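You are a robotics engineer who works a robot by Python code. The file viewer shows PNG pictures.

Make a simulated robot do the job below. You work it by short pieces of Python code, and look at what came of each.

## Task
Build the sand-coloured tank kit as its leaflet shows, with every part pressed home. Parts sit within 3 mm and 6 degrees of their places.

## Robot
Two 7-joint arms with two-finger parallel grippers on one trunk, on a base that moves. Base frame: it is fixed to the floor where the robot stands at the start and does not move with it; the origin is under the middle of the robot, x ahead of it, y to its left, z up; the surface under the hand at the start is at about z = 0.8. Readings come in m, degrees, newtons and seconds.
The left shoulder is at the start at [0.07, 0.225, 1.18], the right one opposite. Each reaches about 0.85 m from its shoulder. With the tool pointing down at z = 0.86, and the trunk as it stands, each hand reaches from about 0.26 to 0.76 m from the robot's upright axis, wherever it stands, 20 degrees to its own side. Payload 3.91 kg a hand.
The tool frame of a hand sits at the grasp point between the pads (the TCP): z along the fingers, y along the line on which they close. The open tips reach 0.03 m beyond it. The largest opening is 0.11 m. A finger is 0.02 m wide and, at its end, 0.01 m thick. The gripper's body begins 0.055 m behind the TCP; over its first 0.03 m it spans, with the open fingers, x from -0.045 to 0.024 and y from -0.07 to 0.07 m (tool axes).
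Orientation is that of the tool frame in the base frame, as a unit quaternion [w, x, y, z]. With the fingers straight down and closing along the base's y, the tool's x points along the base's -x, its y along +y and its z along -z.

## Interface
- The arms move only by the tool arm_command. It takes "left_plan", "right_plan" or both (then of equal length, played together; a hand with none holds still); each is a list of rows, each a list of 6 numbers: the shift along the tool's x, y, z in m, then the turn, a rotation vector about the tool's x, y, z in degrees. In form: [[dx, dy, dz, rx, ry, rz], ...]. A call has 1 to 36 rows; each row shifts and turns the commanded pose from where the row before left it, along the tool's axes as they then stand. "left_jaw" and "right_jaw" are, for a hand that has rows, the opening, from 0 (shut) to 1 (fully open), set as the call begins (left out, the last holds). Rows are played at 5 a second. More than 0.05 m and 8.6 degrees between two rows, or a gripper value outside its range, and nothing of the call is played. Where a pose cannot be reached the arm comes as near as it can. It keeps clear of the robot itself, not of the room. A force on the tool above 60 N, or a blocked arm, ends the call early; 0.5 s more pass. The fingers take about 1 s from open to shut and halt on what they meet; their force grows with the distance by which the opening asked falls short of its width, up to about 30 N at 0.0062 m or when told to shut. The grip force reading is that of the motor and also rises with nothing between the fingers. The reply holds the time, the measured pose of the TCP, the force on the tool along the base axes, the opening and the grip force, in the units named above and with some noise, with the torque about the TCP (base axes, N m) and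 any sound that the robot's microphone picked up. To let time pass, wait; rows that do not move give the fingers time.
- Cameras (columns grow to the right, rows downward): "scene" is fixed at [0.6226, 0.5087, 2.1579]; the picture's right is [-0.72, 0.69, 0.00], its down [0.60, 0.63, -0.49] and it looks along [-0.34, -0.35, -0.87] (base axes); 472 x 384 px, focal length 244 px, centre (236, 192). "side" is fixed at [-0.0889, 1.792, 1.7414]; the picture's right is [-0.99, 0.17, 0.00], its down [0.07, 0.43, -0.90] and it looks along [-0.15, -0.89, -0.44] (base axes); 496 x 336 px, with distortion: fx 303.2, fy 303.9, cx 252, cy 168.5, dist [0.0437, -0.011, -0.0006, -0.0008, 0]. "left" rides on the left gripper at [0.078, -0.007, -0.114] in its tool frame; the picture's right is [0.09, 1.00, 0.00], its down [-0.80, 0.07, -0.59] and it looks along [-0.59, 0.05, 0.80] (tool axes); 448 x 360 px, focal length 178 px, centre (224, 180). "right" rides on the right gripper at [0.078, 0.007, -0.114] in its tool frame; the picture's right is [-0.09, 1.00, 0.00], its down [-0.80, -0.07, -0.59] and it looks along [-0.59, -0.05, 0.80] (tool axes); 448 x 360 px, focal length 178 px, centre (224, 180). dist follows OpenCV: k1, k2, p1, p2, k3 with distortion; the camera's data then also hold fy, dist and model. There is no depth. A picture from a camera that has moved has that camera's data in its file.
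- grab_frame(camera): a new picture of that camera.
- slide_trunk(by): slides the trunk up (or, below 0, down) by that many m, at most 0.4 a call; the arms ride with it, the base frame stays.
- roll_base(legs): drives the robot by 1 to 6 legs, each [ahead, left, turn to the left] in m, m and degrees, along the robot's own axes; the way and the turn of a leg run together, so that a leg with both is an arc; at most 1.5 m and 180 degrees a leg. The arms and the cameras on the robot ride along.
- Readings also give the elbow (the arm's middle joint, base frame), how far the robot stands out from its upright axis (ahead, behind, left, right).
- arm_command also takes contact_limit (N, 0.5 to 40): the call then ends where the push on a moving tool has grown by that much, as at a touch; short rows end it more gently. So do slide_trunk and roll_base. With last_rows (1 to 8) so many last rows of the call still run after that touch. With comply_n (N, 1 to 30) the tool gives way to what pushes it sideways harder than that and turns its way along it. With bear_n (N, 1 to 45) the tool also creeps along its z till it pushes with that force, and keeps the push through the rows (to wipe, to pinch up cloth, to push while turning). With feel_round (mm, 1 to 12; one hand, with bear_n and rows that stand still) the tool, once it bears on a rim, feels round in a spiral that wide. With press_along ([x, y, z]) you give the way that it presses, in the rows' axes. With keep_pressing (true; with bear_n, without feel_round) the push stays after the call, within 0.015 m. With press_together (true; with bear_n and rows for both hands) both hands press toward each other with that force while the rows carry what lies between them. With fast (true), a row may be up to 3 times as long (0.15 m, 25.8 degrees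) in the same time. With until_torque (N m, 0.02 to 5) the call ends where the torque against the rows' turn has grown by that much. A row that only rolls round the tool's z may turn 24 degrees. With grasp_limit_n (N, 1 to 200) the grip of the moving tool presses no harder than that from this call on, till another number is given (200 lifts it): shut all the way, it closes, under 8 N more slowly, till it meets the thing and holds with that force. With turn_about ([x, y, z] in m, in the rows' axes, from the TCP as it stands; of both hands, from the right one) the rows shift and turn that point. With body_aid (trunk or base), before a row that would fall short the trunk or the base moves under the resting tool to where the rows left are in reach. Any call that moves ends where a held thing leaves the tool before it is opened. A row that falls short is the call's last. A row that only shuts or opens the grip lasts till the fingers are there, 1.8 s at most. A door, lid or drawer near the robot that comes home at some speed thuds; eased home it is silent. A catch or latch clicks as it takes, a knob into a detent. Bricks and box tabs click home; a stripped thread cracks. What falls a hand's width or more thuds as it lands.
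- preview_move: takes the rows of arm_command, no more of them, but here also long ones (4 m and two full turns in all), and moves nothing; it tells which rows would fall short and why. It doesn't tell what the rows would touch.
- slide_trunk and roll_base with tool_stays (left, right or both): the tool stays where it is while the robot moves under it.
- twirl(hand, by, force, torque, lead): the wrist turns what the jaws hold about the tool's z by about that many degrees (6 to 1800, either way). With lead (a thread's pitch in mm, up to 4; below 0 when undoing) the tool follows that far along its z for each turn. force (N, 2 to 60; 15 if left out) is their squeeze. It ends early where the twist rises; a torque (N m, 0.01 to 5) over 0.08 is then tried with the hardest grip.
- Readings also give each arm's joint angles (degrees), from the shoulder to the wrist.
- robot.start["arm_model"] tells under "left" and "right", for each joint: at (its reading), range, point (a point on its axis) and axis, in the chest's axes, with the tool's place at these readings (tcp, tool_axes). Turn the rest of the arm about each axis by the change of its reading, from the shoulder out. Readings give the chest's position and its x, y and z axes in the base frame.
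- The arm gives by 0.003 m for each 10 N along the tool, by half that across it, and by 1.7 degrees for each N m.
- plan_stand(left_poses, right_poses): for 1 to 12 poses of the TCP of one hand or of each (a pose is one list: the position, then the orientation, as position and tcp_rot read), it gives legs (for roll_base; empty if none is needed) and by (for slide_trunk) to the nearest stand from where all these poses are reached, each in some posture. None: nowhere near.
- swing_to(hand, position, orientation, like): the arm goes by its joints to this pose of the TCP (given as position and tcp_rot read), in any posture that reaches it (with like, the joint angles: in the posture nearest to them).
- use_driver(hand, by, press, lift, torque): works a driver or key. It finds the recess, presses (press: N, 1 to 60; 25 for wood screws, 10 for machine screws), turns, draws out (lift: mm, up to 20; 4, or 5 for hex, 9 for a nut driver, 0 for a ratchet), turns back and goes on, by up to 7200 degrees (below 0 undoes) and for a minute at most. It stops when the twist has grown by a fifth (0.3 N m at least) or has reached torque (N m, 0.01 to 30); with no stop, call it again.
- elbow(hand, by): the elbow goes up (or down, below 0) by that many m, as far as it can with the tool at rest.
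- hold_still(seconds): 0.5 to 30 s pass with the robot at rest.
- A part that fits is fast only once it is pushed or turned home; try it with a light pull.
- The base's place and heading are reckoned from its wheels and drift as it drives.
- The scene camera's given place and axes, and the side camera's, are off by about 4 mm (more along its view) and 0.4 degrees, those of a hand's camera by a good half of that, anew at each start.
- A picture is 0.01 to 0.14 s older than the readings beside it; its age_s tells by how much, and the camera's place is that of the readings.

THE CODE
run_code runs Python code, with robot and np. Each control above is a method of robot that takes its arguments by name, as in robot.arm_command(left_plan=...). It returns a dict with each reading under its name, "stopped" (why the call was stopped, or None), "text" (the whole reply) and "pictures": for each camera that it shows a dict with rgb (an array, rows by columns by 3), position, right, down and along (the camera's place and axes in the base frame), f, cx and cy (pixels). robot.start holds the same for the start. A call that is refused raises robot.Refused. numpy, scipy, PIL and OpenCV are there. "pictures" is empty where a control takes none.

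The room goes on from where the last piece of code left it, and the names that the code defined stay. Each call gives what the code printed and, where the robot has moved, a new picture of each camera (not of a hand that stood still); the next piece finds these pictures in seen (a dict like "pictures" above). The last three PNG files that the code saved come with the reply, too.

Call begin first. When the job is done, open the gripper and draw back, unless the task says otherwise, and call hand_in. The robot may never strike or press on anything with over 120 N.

Request:
begin()

```text
The code runs in /workdir/runs/start0.
time_s: 0.0
left_position: [0.5046, 0.129, 1.1508]
left_tcp_rot: [0.0, 0.001, 1.0, 0.0]
left_force: [0.7, -0.3, 1.0]
left_moment: [-0.02, 0.01, -0.01]
left_grip_width: 0.1099
left_grip_force: 0.1
left_joint angles: [141.3, 18.9, -123.3, 85.3, -83.7, 48.1, 144.4]
left_elbow: [0.2596, 0.3054, 1.3995]
right_position: [0.46, -0.2251, 1.1298]
right_tcp_rot: [0.0, 0.0, 1.0, 0.0]
right_force: [0.1, 0.5, -0.3]
right_moment: [-0.04, 0.02, 0.01]
right_grip_width: 0.1102
right_grip_force: 0.1
right_joint angles: [-26.6, 146.2, 43.7, 103.5, -76.9, 46.5, 143.8]
right_elbow: [0.1999, -0.3769, 1.4026]
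trunk travel left (down, up): [-0.675, 0.265]
robot x, y, heading: [-0.0016, 0.004, -0.2]
stands out: [0.557, 0.265, 0.384, 0.461]
chest position: [0.0037, -0.0004, 1.1796]
chest axes: [[1.0, 0.0, -0.004], [0.0, 1.0, 0.0005], [0.004, -0.0005, 1.0]]
at 0 s; pictures: scene, right, left, side
```

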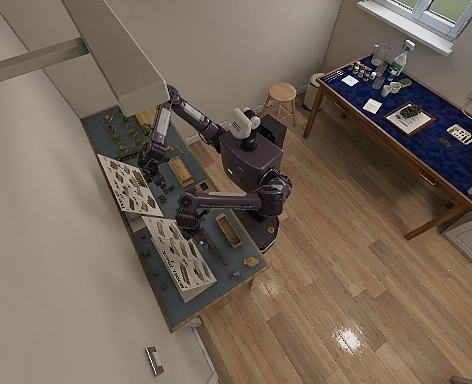

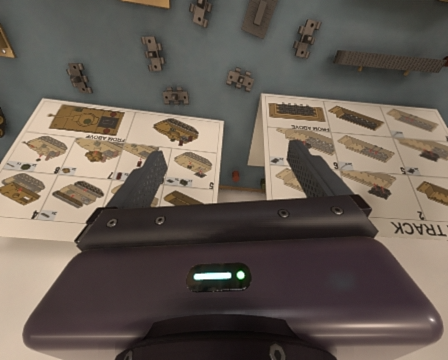

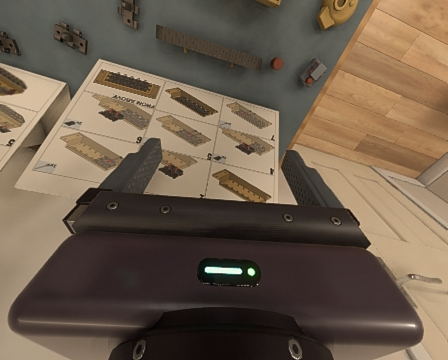

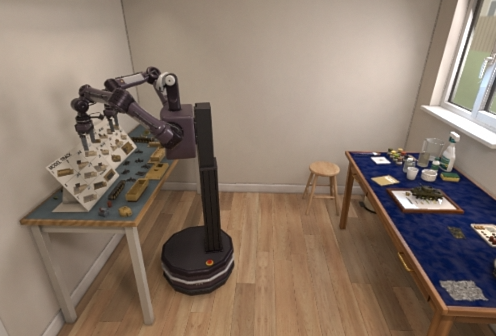

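```python
from PIL import Image
import cv2, os, time
print(os.getcwd())
print({k:(v if k not in ('pictures',) else list(v.keys())) for k,v in robot.start.items()})
P=robot.start['pictures']
for k,v in P.items():
    print(k,{a:b for a,b in v.items() if a!='rgb'})
def save(img,name,s=3,crop=None):
    if crop is not None:
        x0,y0,x1,y1=crop; img=img[y0:y1,x0:x1]
    im=cv2.resize(np.ascontiguousarray(img),None,fx=s,fy=s,interpolation=cv2.INTER_CUBIC)
    Image.fromarray(im).save(name)
save(P['scene']['rgb'],'a.png',5,(70,90,290,340))
save(P['right']['rgb'],'b.png',3)
save(P['left']['rgb'],'c.png',3)
```

```text
/workdir/runs/start0
{'stopped': None, 'text': 'time_s: 0.0\nleft_position: [0.5046, 0.129, 1.1508]\nleft_tcp_rot: [0.0, 0.001, 1.0, 0.0]\nleft_force: [0.7, -0.3, 1.0]\nleft_moment: [-0.02, 0.01, -0.01]\nleft_grip_width: 0.1099\nleft_grip_force: 0.1\nleft_joint angles: [141.3, 18.9, -123.3, 85.3, -83.7, 48.1, 144.4]\nleft_elbow: [0.2596, 0.3054, 1.3995]\nright_position: [0.46, -0.2251, 1.1298]\nright_tcp_rot: [0.0, 0.0, 1.0, 0.0]\nright_force: [0.1, 0.5, -0.3]\nright_moment: [-0.04, 0.02, 0.01]\nright_grip_width: 0.1102\nright_grip_force: 0.1\nright_joint angles: [-26.6, 146.2, 43.7, 103.5, -76.9, 46.5, 143.8]\nright_elbow: [0.1999, -0.3769, 1.4026]\ntrunk travel left (down, up): [-0.675, 0.265]\nrobot x, y, heading: [-0.0016, 0.004, -0.2]\nstands out: [0.557, 0.265, 0.384, 0.461]\nchest position: [0.0037, -0.0004, 1.1796]\nchest axes: [[1.0, 0.0, -0.004], [0.0, 1.0, 0.0005], [0.004, -0.0005, 1.0]]', 'time_s': 0.0, 'left_position': [0.5046, 0.129, 1.1508], 'left_tcp_rot': [0.0, 0.001, 1.0, 0.0], 'left_force': [0.7, -0.3, 1.0], 'left_moment': [-0.02, 0.01, -0.01], 'left_grip_width': 0.1099, 'left_grip_force': 0.1, 'left_joint angles': [141.3, 18.9, -123.3, 85.3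, -83.7, 48.1, 144.4], 'left_elbow': [0.2596, 0.3054, 1.3995], 'right_position': [0.46, -0.2251, 1.1298], 'right_tcp_rot': [0.0, 0.0, 1.0, 0.0], 'right_force': [0.1, 0.5, -0.3], 'right_moment': [-0.04, 0.02, 0.01], 'right_grip_width': 0.1102, 'right_grip_force': 0.1, 'right_joint angles': [-26.6, 146.2, 43.7, 103.5, -76.9, 46.5, 143.8], 'right_elbow': [0.1999, -0.3769, 1.4026], 'trunk travel left (down, up)': [-0.675, 0.265], 'robot x, y, heading': [-0.0016, 0.004, -0.2], 'stands out': [0.557, 0.265, 0.384, 0.461], 'chest position': [0.0037, -0.0004, 1.1796], 'chest axes': [[1.0, 0.0, -0.004], [0.0, 1.0, 0.0005], [0.004, -0.0005, 1.0]], 'pictures': ['scene', 'right', 'left', 'side'], 'arm_model': {'left': {'at': [141.3, 18.9, -123.29, 85.29, -83.73, 48.15, 144.45], 'range': [[-66.0, 170.0], [-23.0, 147.0], [-147.0, 147.0], [2.0, 144.0], [-84.0, 84.0], [-115.0, 115.0], [-172.0, 172.0]], 'point': [[0.0653, 0.1556, 0.0004], [0.0653, 0.2256, 0.0003], [0.1183, 0.2548, 0.067], [0.2539, 0.3071, 0.2199], [0.4483, 0.0978, 0.2155], [0.4941, 0.1303, 0.1658], [0.4945, 0.1302, 0.1108]], 'axis': [[0.0, -1.0, 0.0005], [-0.7829, 0.0003, 0.6222], [-0.5886, -0.3244, -0.7405], [0.5437, 0.519, -0.6596], [-0.5375, -0.3882, -0.7486], [-0.5813, 0.8136, -0.0045], [-0.0072, 0.0004, 1.0]], 'slides': [False, False, False, False, False, False, False], 'tcp': [0.4955, 0.1302, -0.0242], 'tool_axes': [[-1.0, 0.0001, -0.0072], [0.0001, 1.0, -0.0004], [0.0072, -0.0004, -1.0]]}, 'right': {'at': [-26.57, 146.23, 43.74, 103.53, -76.89, 46.54, 143.81], 'range': [[-66.0, 170.0], [-23.0, 147.0], [-147.0, 147.0], [2.0, 144.0], [-84.0, 84.0], [-115.0, 115.0], [-172.0, 172.0]], 'point': [[0.0653, -0.1544, 0.0005], [0.0653, -0.2244, 0.0006], [0.0985, -0.2744, 0.0676], [0.1923, -0.3796, 0.2246], [0.4054, -0.1914,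 0.196], [0.4497, -0.2236, 0.1448], [0.4501, -0.2236, 0.0898]], 'axis': [[0.0, -1.0, 0.0005], [-0.8961, 0.0002, 0.4438], [0.3689, -0.5555, 0.7452], [-0.4414, 0.6009, 0.6664], [0.55, -0.4057, 0.73], [0.5904, 0.8071, 0.0037], [0.0071, -0.0006, -1.0]], 'slides': [False, False, False, False, False, False, False], 'tcp': [0.4511, -0.2237, -0.0452], 'tool_axes': [[-1.0, -0.0001, -0.0071], [-0.0001, 1.0, -0.0006], [0.0071, -0.0006, -1.0]]}}}
scene {'position': array([0.6226, 0.5087, 2.1579]), 'right': array([-0.7203,  0.6936,  0.    ]), 'down': array([ 0.6049,  0.6282, -0.4893]), 'along': array([-0.3394, -0.3525, -0.8721]), 'f': 243.5, 'cx': 236.0, 'cy': 192.0, 'age_s': 0.085}
right {'position': array([ 0.3817, -0.2181,  1.2438]), 'right': array([8.840e-02, 9.961e-01, 1.000e-04]), 'down': array([ 0.8009, -0.0711,  0.5945]), 'along': array([ 0.5922, -0.0524, -0.804 ]), 'f': 177.8, 'cx': 224.0, 'cy': 180.0, 'age_s': 0.032}
left {'position': array([0.4275, 0.1211, 1.2672]), 'right': array([-0.088 ,  0.9961, -0.0013]), 'down': array([0.8014, 0.0716, 0.5939]), 'along': array([ 0.5917,  0.0511, -0.8045]), 'f': 177.8, 'cx': 224.0, 'cy': 180.0, 'age_s': 0.042}
side {'position': array([-0.0889,  1.792 ,  1.7414]), 'right': array([-0.9856,  0.1691,  0.    ]), 'down': array([ 0.0742,  0.4323, -0.8987]), 'along': array([-0.152 , -0.8857, -0.4386]), 'f': 303.2, 'cx': 252.0, 'cy': 168.5, 'fy': 303.9, 'dist': array([ 0.0437, -0.011 , -0.0006, -0.0008,  0.    ]), 'model': 'radial', 'age_s': 0.071}
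at 0 s; pictures: a.png, b.png, c.png
```

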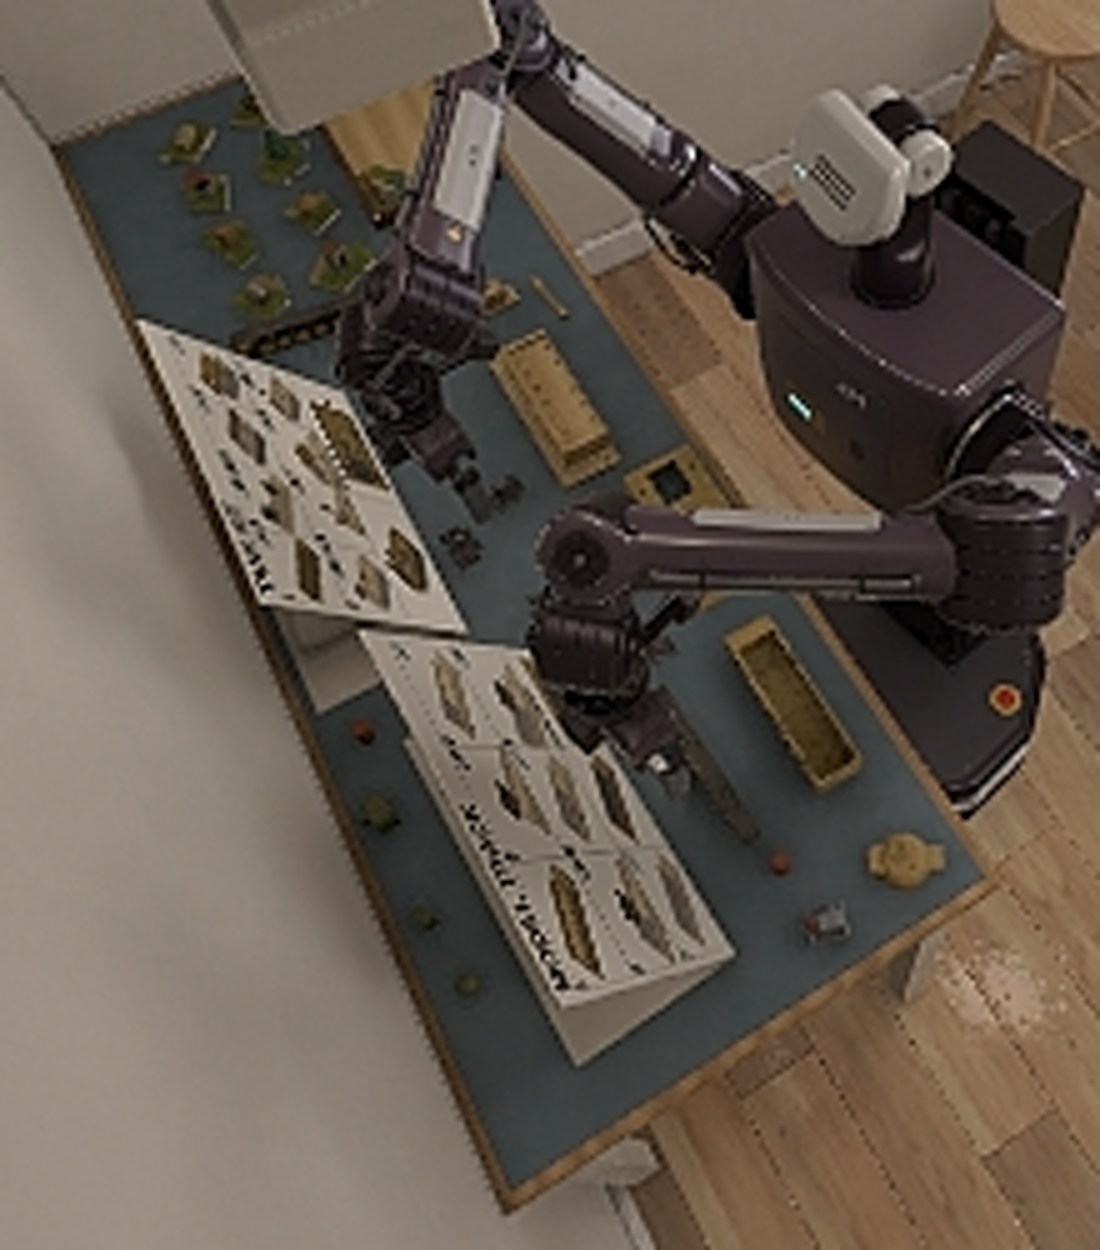

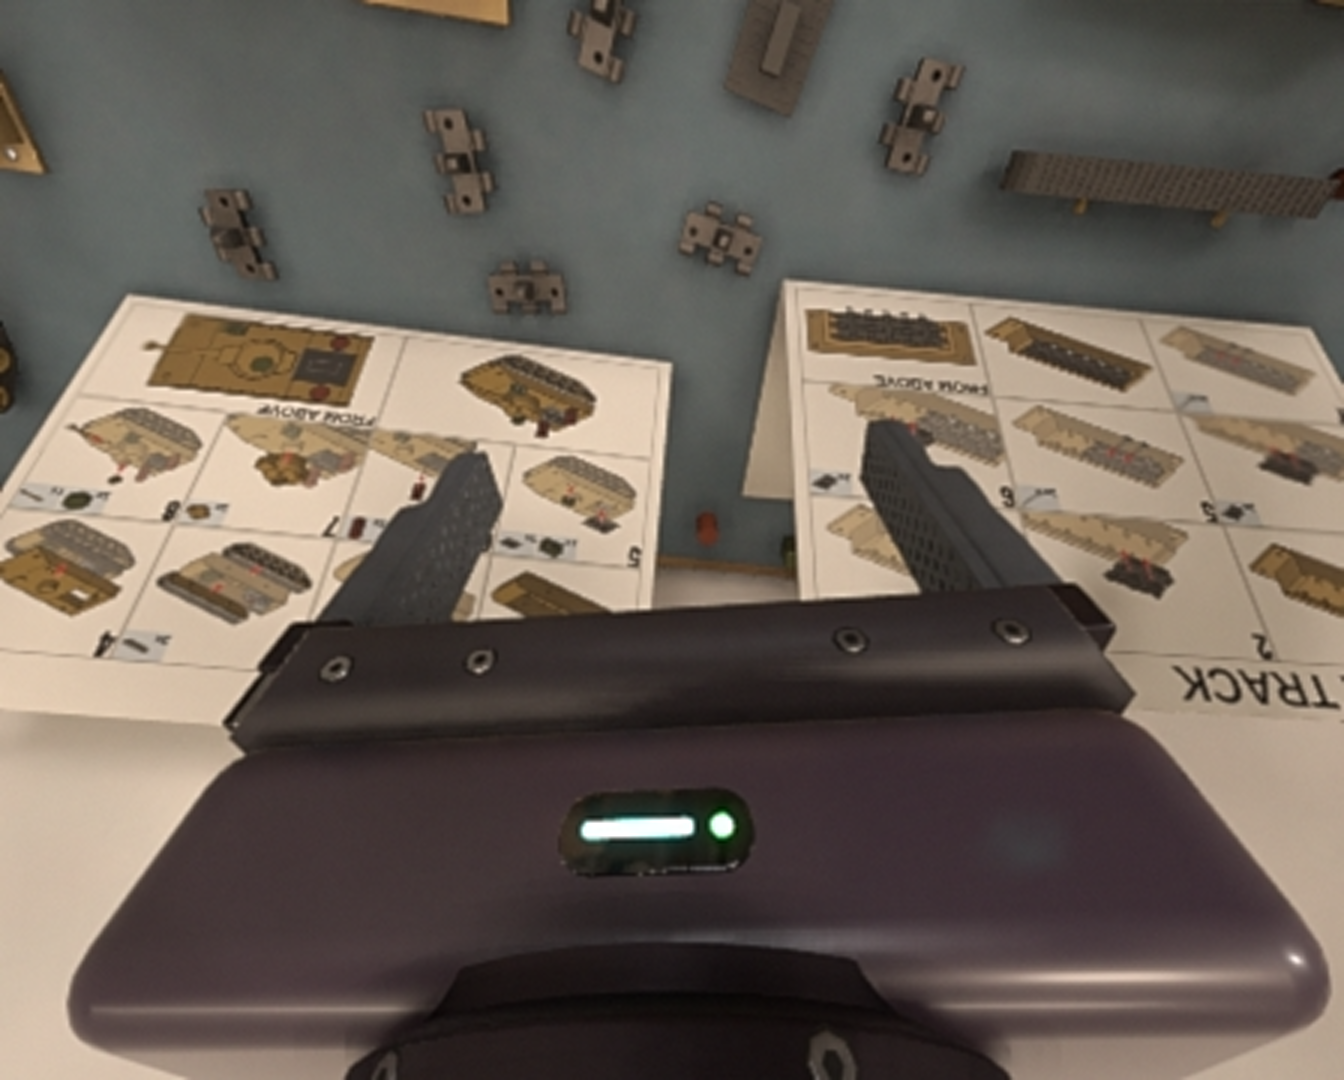

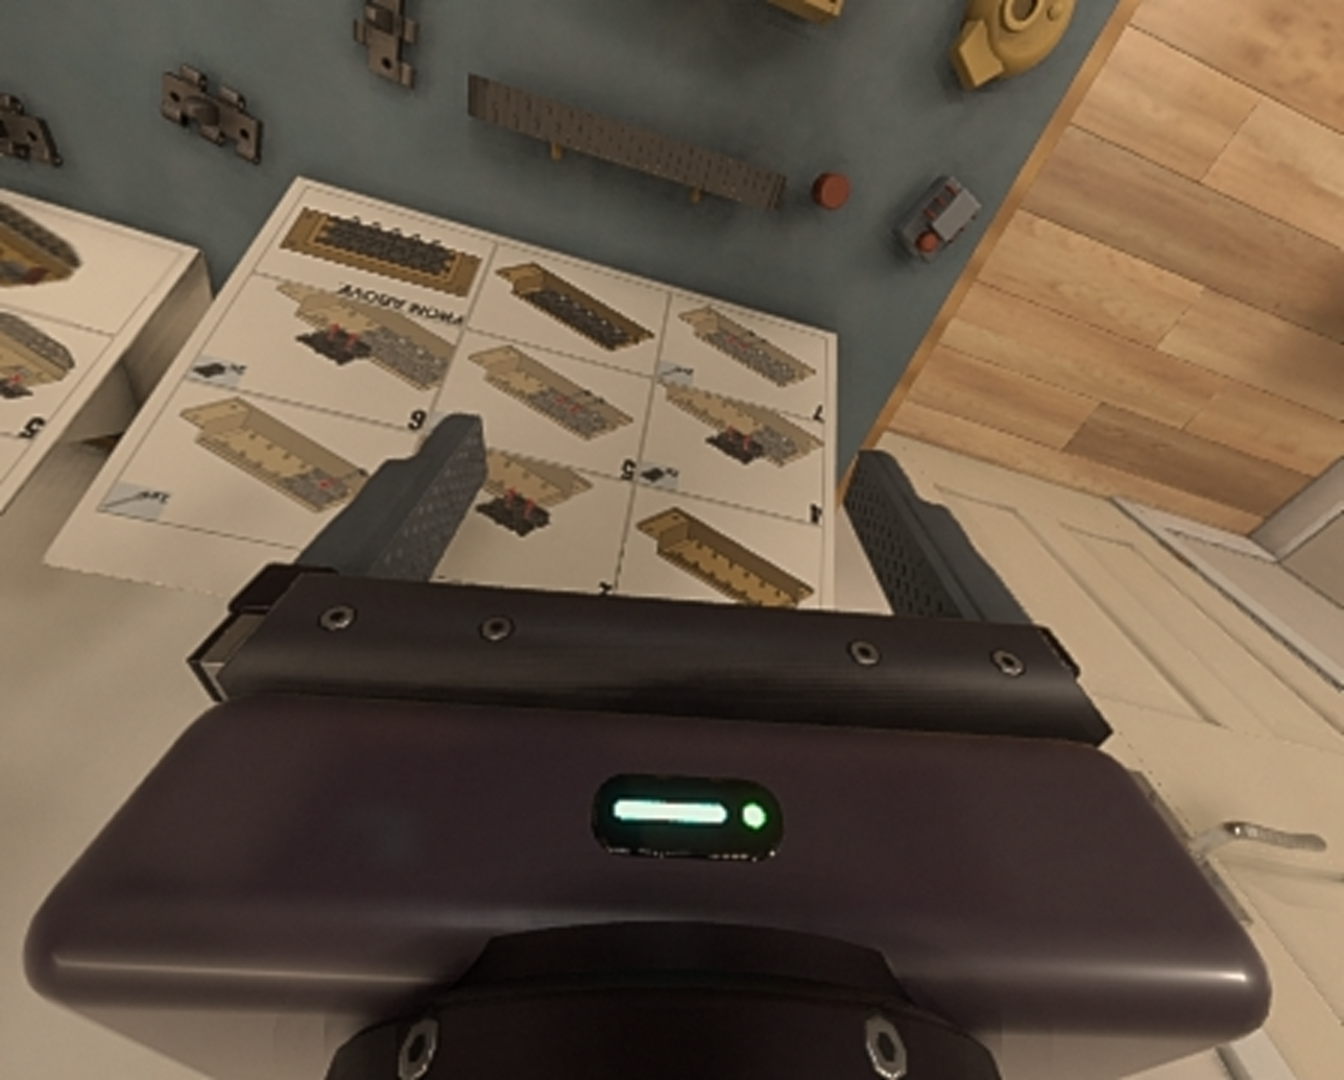

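```python
from scipy.spatial.transform import Rotation as Rot, Slerp
np.set_printoptions(precision=4,suppress=True,linewidth=160)
S=dict(robot.start)
def q2R(q): return Rot.from_quat([q[1],q[2],q[3],q[0]]).as_matrix()
def R2q(R):
    q=Rot.from_matrix(R).as_quat(); return [float(q[3]),float(q[0]),float(q[1]),float(q[2])]
def upd(r):
    for k,v in r.items():
        if k!='pictures': S[k]=v
    return r
def pose(h): return np.array(S[h+'_position']),q2R(S[h+'_tcp_rot'])
def ray(c,u,v):
    d=c['along']+c['right']*(u-c['cx'])/c['f']+c['down']*(v-c['cy'])/c.get('fy',c['f'])
    return np.array(c['position']),d/np.linalg.norm(d)
def onz(c,u,v,z):
    p,d=ray(c,u,v); return p+d*(z-p[2])/d[2]
def proj(c,X):
    X=np.asarray(X,float)-c['position']; z=X@c['along']
    return np.stack([c['cx']+c['f']*(X@c['right'])/z,c['cy']+c.get('fy',c['f'])*(X@c['down'])/z],-1)
def tri(obs):
    A=np.zeros((3,3));b=np.zeros(3)
    rs=[ray(*o) for o in obs]
    for p,d in rs:
        M=np.eye(3)-np.outer(d,d);A+=M;b+=M@p
    X=np.linalg.solve(A,b)
    return X,[round(float(np.linalg.norm(np.cross(X-p,d))),4) for p,d in rs]
sc=P['scene'];cr=P['right'];cl=P['left']
def s5(x,y): return (70+x/5-.4,90+y/5-.4)
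print('L sheet bottom right',tri([(cr,784/3,281/3),(cl,298/3,178/3)]))
print('L sheet bottom left',tri([(cr,1312/3,327/3),(cl,836/3,335/3),(sc,*s5(735,955))]))
print('L sheet top right',tri([(cl,46/3,563/3),(sc,*s5(358,632))]))
print('R sheet bottom left',tri([(cr,671/3,363/3),(cl,199/3,249/3),(sc,*s5(468,636))]))
print('R sheet bottom right',onz(cr,128/3,295/3,0.805))
for n,p in dict(c1=(508,1215),c2=(995,880),c3=(55,150),tub=(790,700),hull=(555,405),deck=(670,480),tur=(905,858),eng=(825,922),barrel=(548,298),track2=(285,335),hatch=(497,295)).items(): print(n,onz(sc,*s5(*p),0.8))
```

```text
L sheet bottom right (array([ 0.4693, -0.1422,  0.8107]), [0.0004, 0.0004])
L sheet bottom left (array([0.5425, 0.2746, 0.8023]), [0.0028, 0.0049, 0.0028])
L sheet top right (array([ 0.6198, -0.1634,  1.0636]), [0.0059, 0.0059])
R sheet bottom left (array([ 0.5266, -0.2309,  0.7997]), [0.0008, 0.0082, 0.0088])
R sheet bottom right [ 0.4364 -0.64    0.805 ]
c1 [0.8596 0.3037 0.8   ]
c2 [0.2858 0.4158 0.8   ]
c3 [ 0.5113 -1.3263  0.8   ]
tub [0.3057 0.1083 0.8   ]
hull [ 0.2481 -0.4175  0.8   ]
deck [ 0.2126 -0.2203  0.8   ]
tur [0.3397 0.3309 0.8   ]
eng [0.4503 0.3189 0.8   ]
barrel [ 0.1429 -0.5704  0.8   ]
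track2 [ 0.4468 -0.772   0.8   ]
hatch [ 0.1918 -0.625   0.8   ]
at 0 s; pictures: none, as the robot has not moved
```

```python
def rows_between(p0,R0,p1,R1,step=0.04,astep=7.5,nmin=1):
    p0=np.asarray(p0,float);p1=np.asarray(p1,float)
    rv=Rot.from_matrix(R0.T@R1).as_rotvec()
    n=max(nmin,int(np.ceil(max(np.linalg.norm(p1-p0)/step,np.degrees(np.linalg.norm(rv))/astep))))
    rows=[];R=R0.copy();dR=Rot.from_rotvec(rv/n).as_matrix()
    for i in range(n):
        rows.append([float(x) for x in np.r_[R.T@((p1-p0)/n),np.degrees(rv/n)]]);R=R@dR
    return rows
def Rt(yaw=0,pitch=0,roll=0):
    # tool down, turned by yaw about base z; pitch tips the fingers forward (away from camera side)
    return Rot.from_euler('z',yaw,degrees=True).as_matrix()@Rot.from_euler('y',-pitch,degrees=True).as_matrix()@np.diag([-1.,1,-1])@Rot.from_euler('z',roll,degrees=True).as_matrix()
def brief(r,h):
    print(h,'t',r['time_s'],'p',r[h+'_position'],'F',r[h+'_force'],'M',r[h+'_moment'],'w',r[h+'_grip_width'],'gf',r[h+'_grip_force'],'j',r[h+'_joint angles'],'| stopped:',r['stopped'])
    known=('time_s','left_','right_','trunk travel','robot x','stands out','chest')
    for l in r['text'].split('\n'):
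        if not l.startswith(known): print('   >>',l)
def prev(h,p,R):
    p0,R0=pose(h)
    r=robot.preview_move(**{h+'_plan':rows_between(p0,R0,p,R)[:36]})
    return r
def move(h,p=None,R=None,jaw=None,step=0.04,astep=7.5,quiet=False,**kw):
    p0,R0=pose(h)
    if p is None:p=p0
    if R is None:R=R0
    rows=rows_between(p0,R0,p,R,step,astep)
    while rows:
        a={h+'_plan':rows[:36]};rows=rows[36:]
        if jaw is not None:a[h+'_jaw']=float(jaw)
        r=upd(robot.arm_command(**a,**kw))
        if r['stopped']:break
    if not quiet or r['stopped']:
        brief(r,h)
        p1,R1=pose(h);print('   err mm',(p1-p)*1000,'deg',np.degrees(Rot.from_matrix(R1@R.T).as_rotvec()).round(2))
    return r
CAMOFF={'left':np.array([0.078,-0.007,-0.114]),'right':np.array([0.078,0.007,-0.114])}
LS_o=np.array([0.5425,0.2746,0.805]);LS_u=np.array([0.4693,-0.1422,0.805])-LS_o;LS_u/=np.linalg.norm(LS_u)
hf=np.array([-LS_u[1],LS_u[0],0]);print(hf)
LS_v=hf*0.5+np.array([0,0,0.866]);LS_n=np.cross(LS_u,LS_v);print(LS_n)
yawL=np.degrees(np.arctan2(hf[1],hf[0]))
R=Rt(yawL,45)
cam=LS_o+LS_u*0.21+LS_v*0.17+LS_n*0.26
p=cam-R@CAMOFF['left'];print(p)
r=prev('left',p,R);print(r['text'])
```

```text
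[ 0.9849 -0.173   0.    ]
[-0.8529  0.1498  0.5   ]
[0.5031 0.0754 1.0568]
every row is in reach
at 0 s; pictures: scene, side
```

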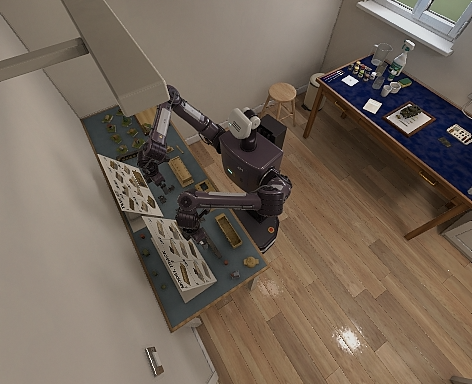

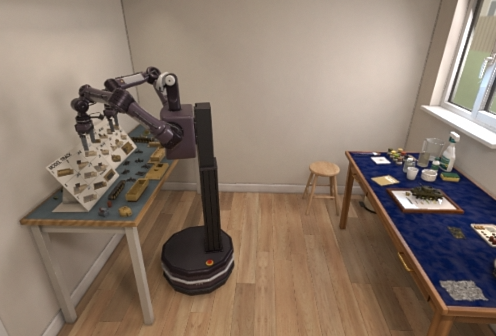

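```python
r=move('left',p,R)
def grab(c):
    r=robot.grab_frame(camera=c)
    return r['pictures'][c]
c=grab('left');print({a:b for a,b in c.items() if a!='rgb'})
save(c['rgb'][::-1,::-1],'a.png',3)
views={'L0':c}
```

```text
left t 2.6 p [0.502, 0.0768, 1.0572] F [-1.5, 0.1, 0.5] M [0.02, -0.01, -0.02] w 0.1099 gf 0.1 j [134.2, 32.1, -118.7, 127.1, -59.3, -17.5, 172.5] | stopped: None
   >> left joints allow a turn about the tool's z of: [350.0, 0.0]
   err mm [-1.0565  1.3797  0.4358] deg [0.04 0.05 0.29]
{'position': array([0.3671, 0.0928, 1.0834]), 'right': array([ 0.1072,  0.9923, -0.0623]), 'down': array([0.1566, 0.045 , 0.9867]), 'along': array([ 0.9819, -0.1155, -0.1505]), 'f': 177.8, 'cx': 224.0, 'cy': 180.0, 'age_s': 0.026}
at 3 s; pictures: scene, left, side, a.png
```

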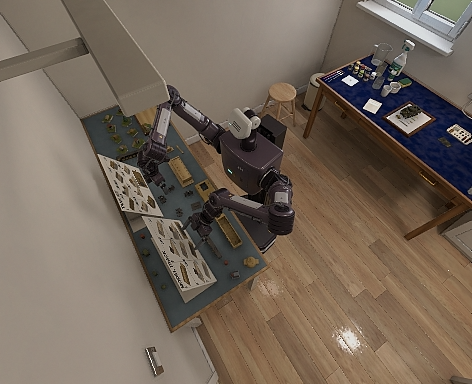

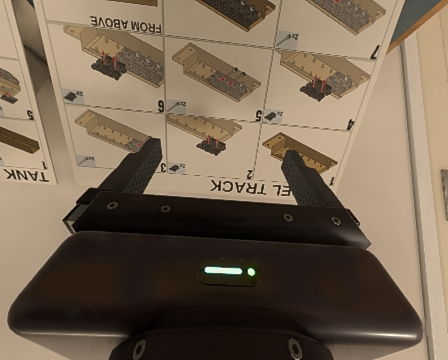

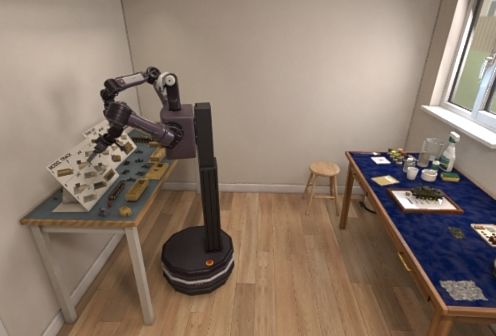

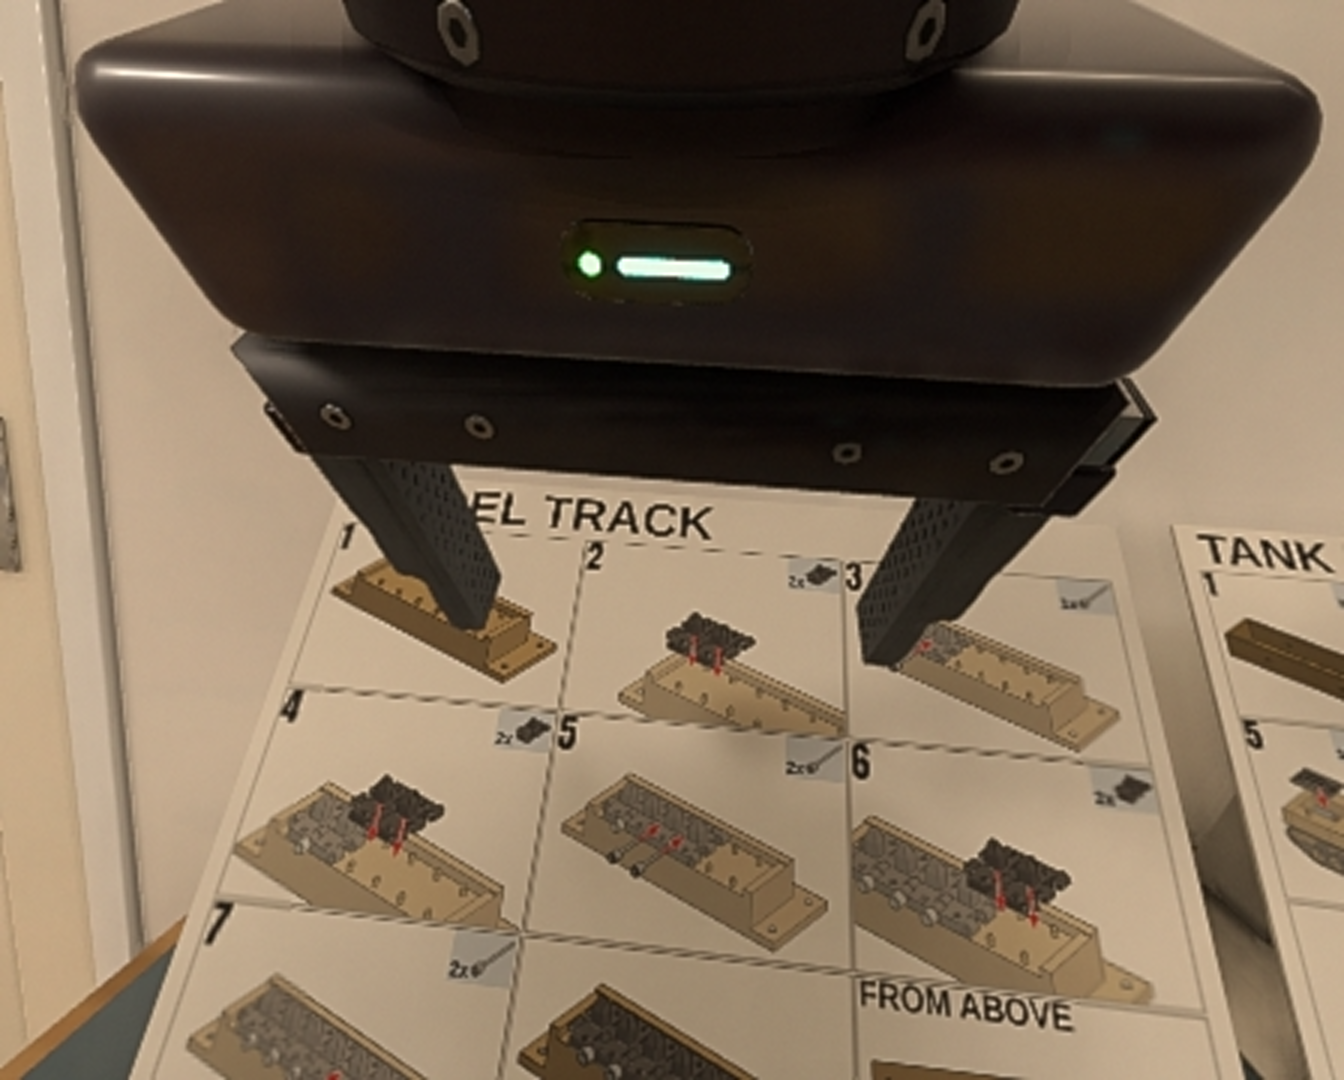

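```python
r=move('left',[0.40,0.22,1.08],Rt(0,0))
views['Lo1']=grab('left')
RS_o=np.array([0.5266,-0.2309,0.805]);RS_u=np.array([0.4364,-0.64,0.805])-RS_o;RS_u/=np.linalg.norm(RS_u)
hf=np.array([-RS_u[1],RS_u[0],0])
RS_v=hf*0.5+np.array([0,0,0.866]);RS_n=np.cross(RS_u,RS_v);print(RS_n)
yawR=np.degrees(np.arctan2(hf[1],hf[0]))
R=Rt(yawR,35)
cam=RS_o+RS_u*0.21+RS_v*0.17+RS_n*0.27
p=cam-R@CAMOFF['right'];print(p)
r=prev('right',p,R);print(r['text'])
if 'every row is in reach' in r['text']:
    move('right',p,R)
    c=views['R0']=grab('right')
    save(c['rgb'][::-1,::-1],'a.png',3)
```

```text
left t 4.7 p [0.3987, 0.2202, 1.0825] F [-0.6, 0.4, -0.7] M [-0.01, 0.02, 0.02] w 0.1099 gf 0.1 j [149.1, 47.1, -126.8, 120.5, -80.7, 37.1, 153.5] | stopped: None
   >> left joints allow a turn about the tool's z of: [330.0, -20.0]
   err mm [-1.3  0.2  2.5] deg [-0.11  0.23 -0.23]
[-0.8457  0.1865  0.5   ]
[ 0.4608 -0.4386  1.0386]
every row is in reach
right t 6.7 p [0.4605, -0.4392, 1.0406] F [0.2, -0.4, -0.3] M [-0.02, 0.0, 0.03] w 0.1102 gf 0.1 j [29.1, 108.5, -22.1, 122.8, -60.6, -4.9, 130.6] | stopped: None
   >> right joints allow a turn about the tool's z of: [40.0, -320.0]
   err mm [-0.297  -0.5966  2.0244] deg [-0.1  -0.11  0.13]
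at 7 s; pictures: scene, right, left, side, a.png
```

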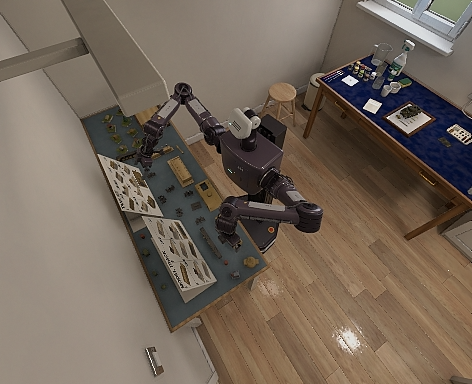

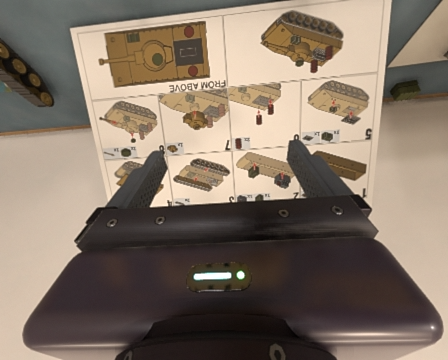

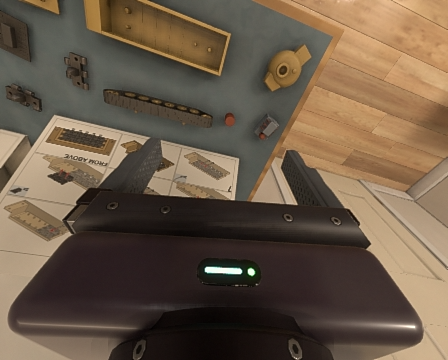

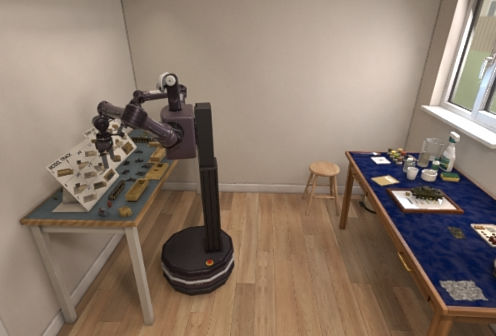

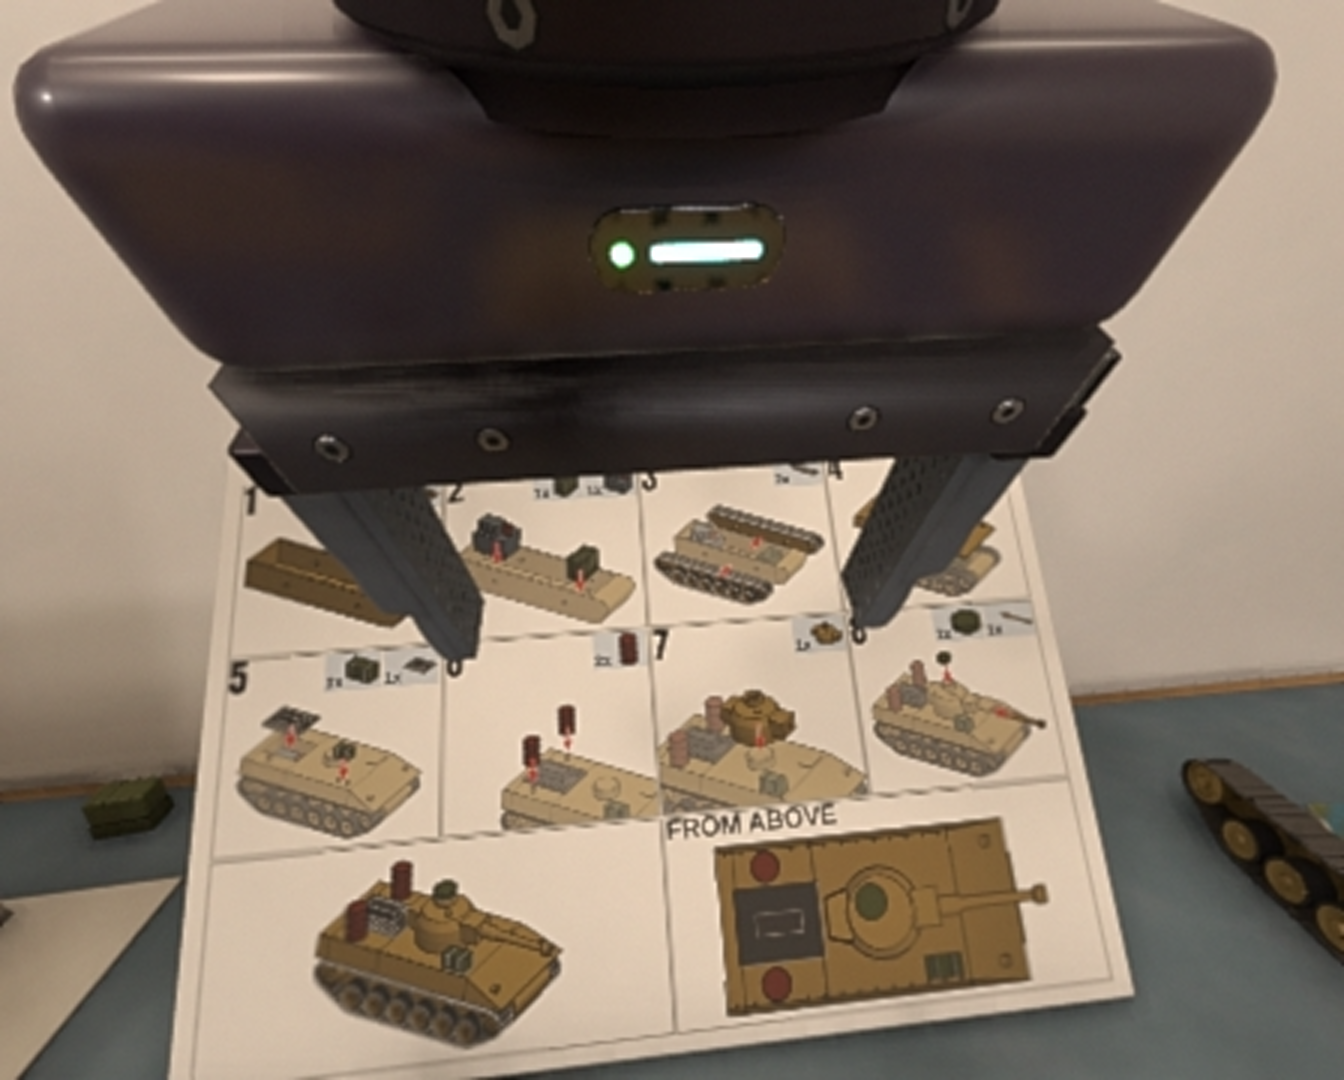

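```python
c=views['R0']
def fl(x,y,s=3): return (448-x/s-0.5+0.5,360-y/s)
print(tri([(c,*fl(1135,994)),(cr,128/3,295/3)]))
print(tri([(c,*fl(660,820)),(cr,374/3,427/3)]))
print(tri([(c,*fl(210,860)),(cr,651/3,459/3)]))
print(tri([(c,*fl(850,625)),(cr,165/3,528/3)]))
print(tri([(c,*fl(1045,600)),(cr,-8/3,508/3)]))
print(tri([(c,*fl(222,660)),(cr,643/3,569/3)]))
for X in [tri([(c,*fl(1135,994)),(cr,128/3,295/3)])[0],tri([(c,*fl(660,820)),(cr,374/3,427/3)])[0],tri([(c,*fl(222,660)),(cr,643/3,569/3)])[0],tri([(c,*fl(850,625)),(cr,165/3,528/3)])[0]]:
    print((X-RS_o)@RS_u,(X-RS_o)@RS_v,(X-RS_o)@RS_n)
```

```text
(array([ 0.4363, -0.6378,  0.8087]), [0.001, 0.001])
(array([ 0.5242, -0.4448,  0.8891]), [0.0003, 0.0003])
(array([ 0.5672, -0.2505,  0.89  ]), [0.0008, 0.0008])
(array([ 0.5515, -0.5616,  0.9572]), [0.004, 0.004])
(array([ 0.5265, -0.6594,  0.9619]), [0.0006, 0.0006])
(array([ 0.6095, -0.2581,  0.9655]), [0.0003, 0.0003])
0.4167683341667213 0.0029092708799203764 0.0022994397827505787
0.20943898237308334 0.09473514987214282 0.004207199238177091
0.008711416000709061 0.18240572828842688 0.005069364833389239
0.3175553086592019 0.1795783325333766 -0.006584630992357315
at 7 s; pictures: none, as the robot has not moved
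```

```python
RS_o2=RS_o+RS_n*0.004
def rectify(c,o,u,v,ur,vr,res):
    U,V=np.meshgrid(np.arange(ur[0],ur[1],res),np.arange(vr[1],vr[0],-res))
    X=o+U[...,None]*u+V[...,None]*v
    uv=proj(c,X).astype(np.float32)-0.5
    return cv2.remap(np.ascontiguousarray(c['rgb']),uv[...,0],uv[...,1],cv2.INTER_LANCZOS4)
def sheetview(u,v,d=0.195,pitch=45):
    R=Rt(yawR,pitch)
    cam=RS_o2+RS_u*u+RS_v*v+RS_n*d
    p=cam-R@CAMOFF['right']
    tipd=min(((p+R@np.array([x,y,z]))-RS_o2)@RS_n for x,y,z in [(-.01,.065,.03),(.01,.065,.03),(-.01,-.065,.03),(-.045,.07,-.055)])
    r=prev('right',p,R)
    print('tip clearance',round(tipd,3),r['text'])
    if 'every row is in reach' in r['text'] and tipd>0.02:
        move('right',p,R,quiet=True)
        return [grab('right') for i in range(4)]
def avg(cs):
    c=dict(cs[-1]);c['rgb']=np.mean([x['rgb'] for x in cs],0).round().astype(np.uint8);return c
SV={}
for k,(u,v) in dict(a=(0.11,0.25),b=(0.31,0.25)).items():
    cs=sheetview(u,v,0.19,50)
    if cs:
        SV[k]=avg(cs)
        Image.fromarray(rectify(SV[k],RS_o2,RS_u,RS_v,(u-0.12,u+0.12),(0.08,0.30),0.0002)).save(k+'.png')
```

```text
tip clearance 0.033 every row is in reach
tip clearance 0.033 every row is in reach
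at 11 s; pictures: scene, right, side, a.png, b.png
```

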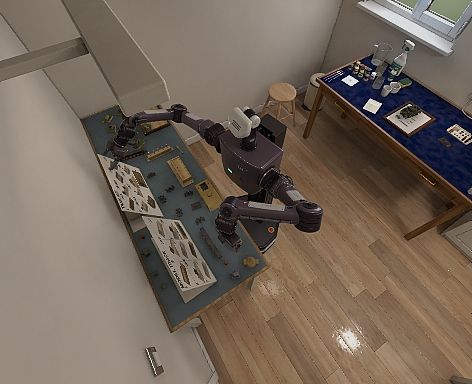

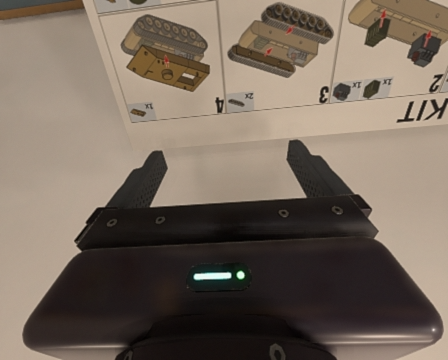

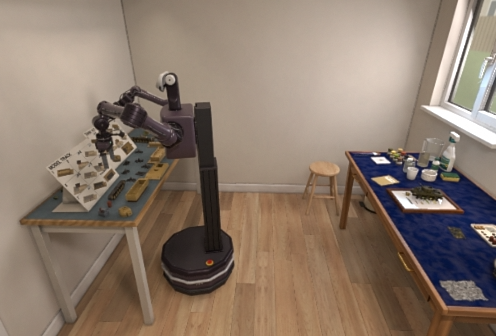

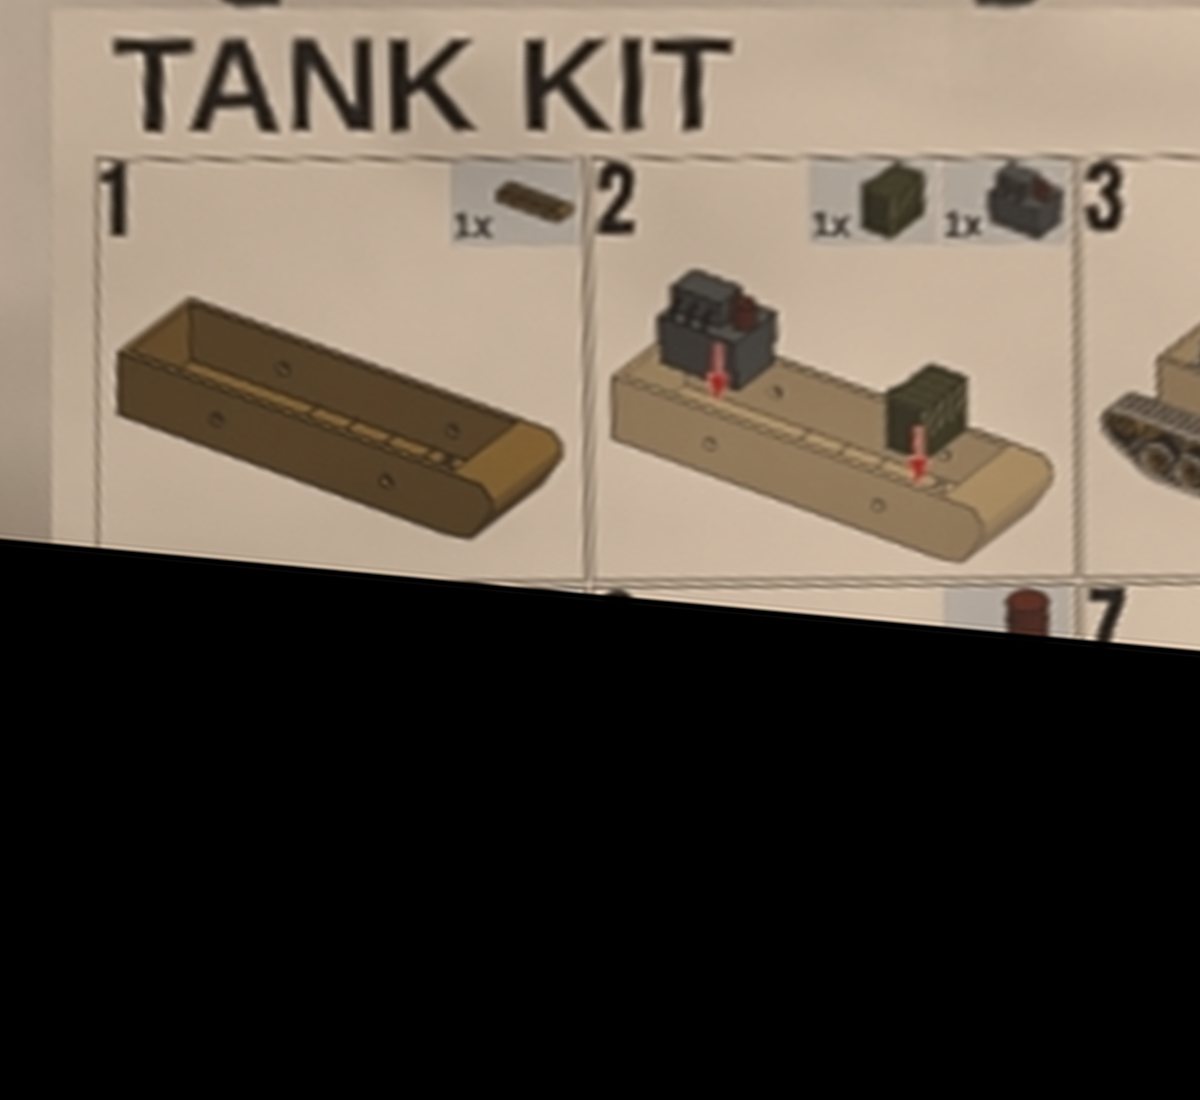

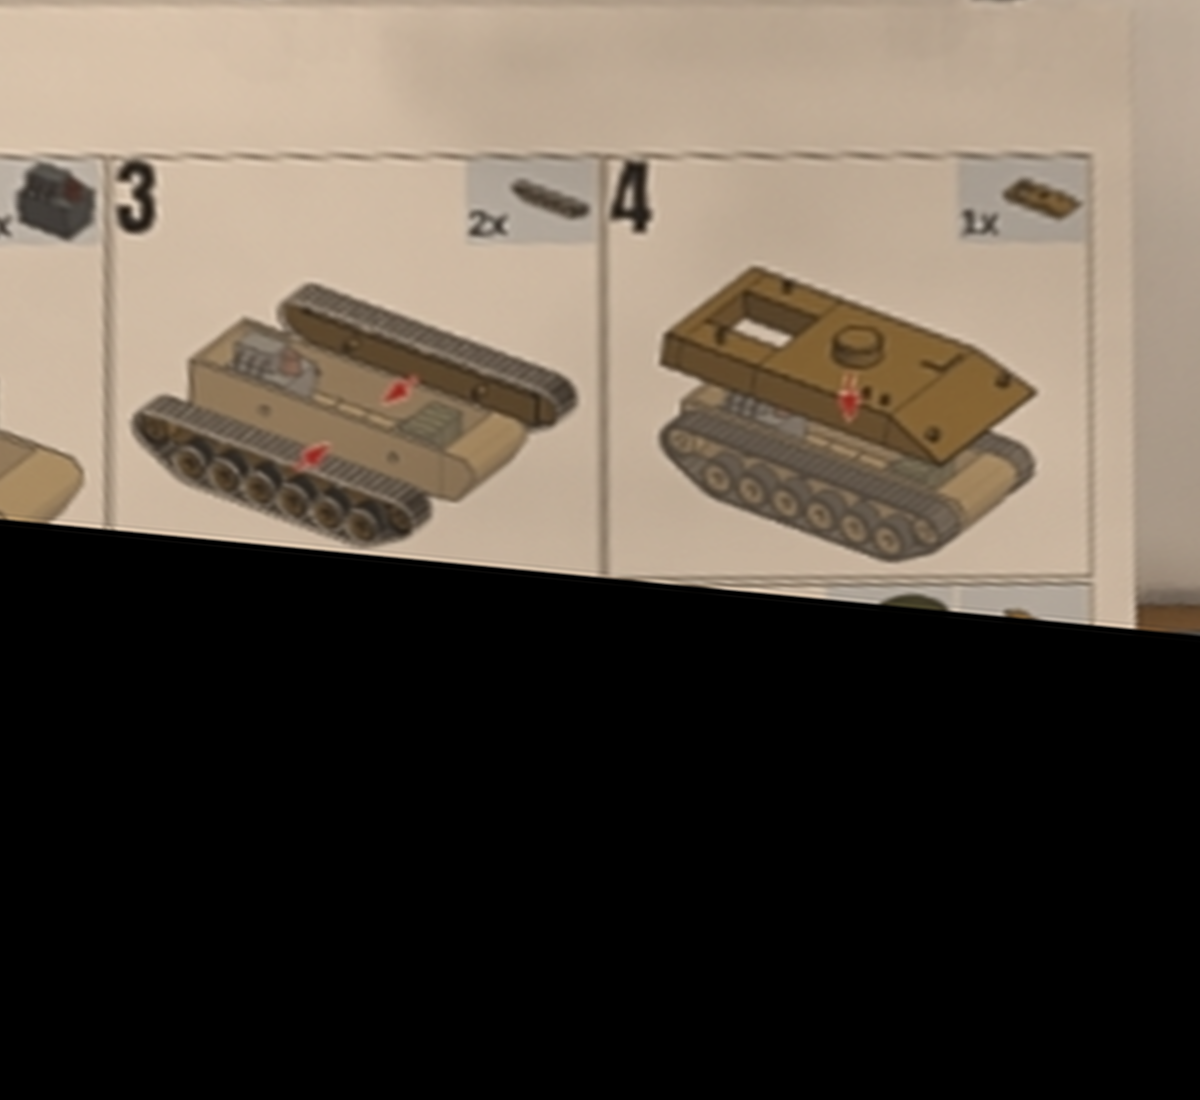

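```python
for k,(u,v) in dict(d=(0.31,0.145),c=(0.11,0.145)).items():
    cs=sheetview(u,v,0.19,50)
    if cs:
        SV[k]=avg(cs)
        Image.fromarray(rectify(SV[k],RS_o2,RS_u,RS_v,(u-0.11,u+0.11),(0.085,0.20),0.00015)).save(k+'.png')
```

```text
tip clearance 0.033 every row is in reach
tip clearance 0.033 every row is in reach
at 14 s; pictures: scene, right, side, d.png, c.png
```

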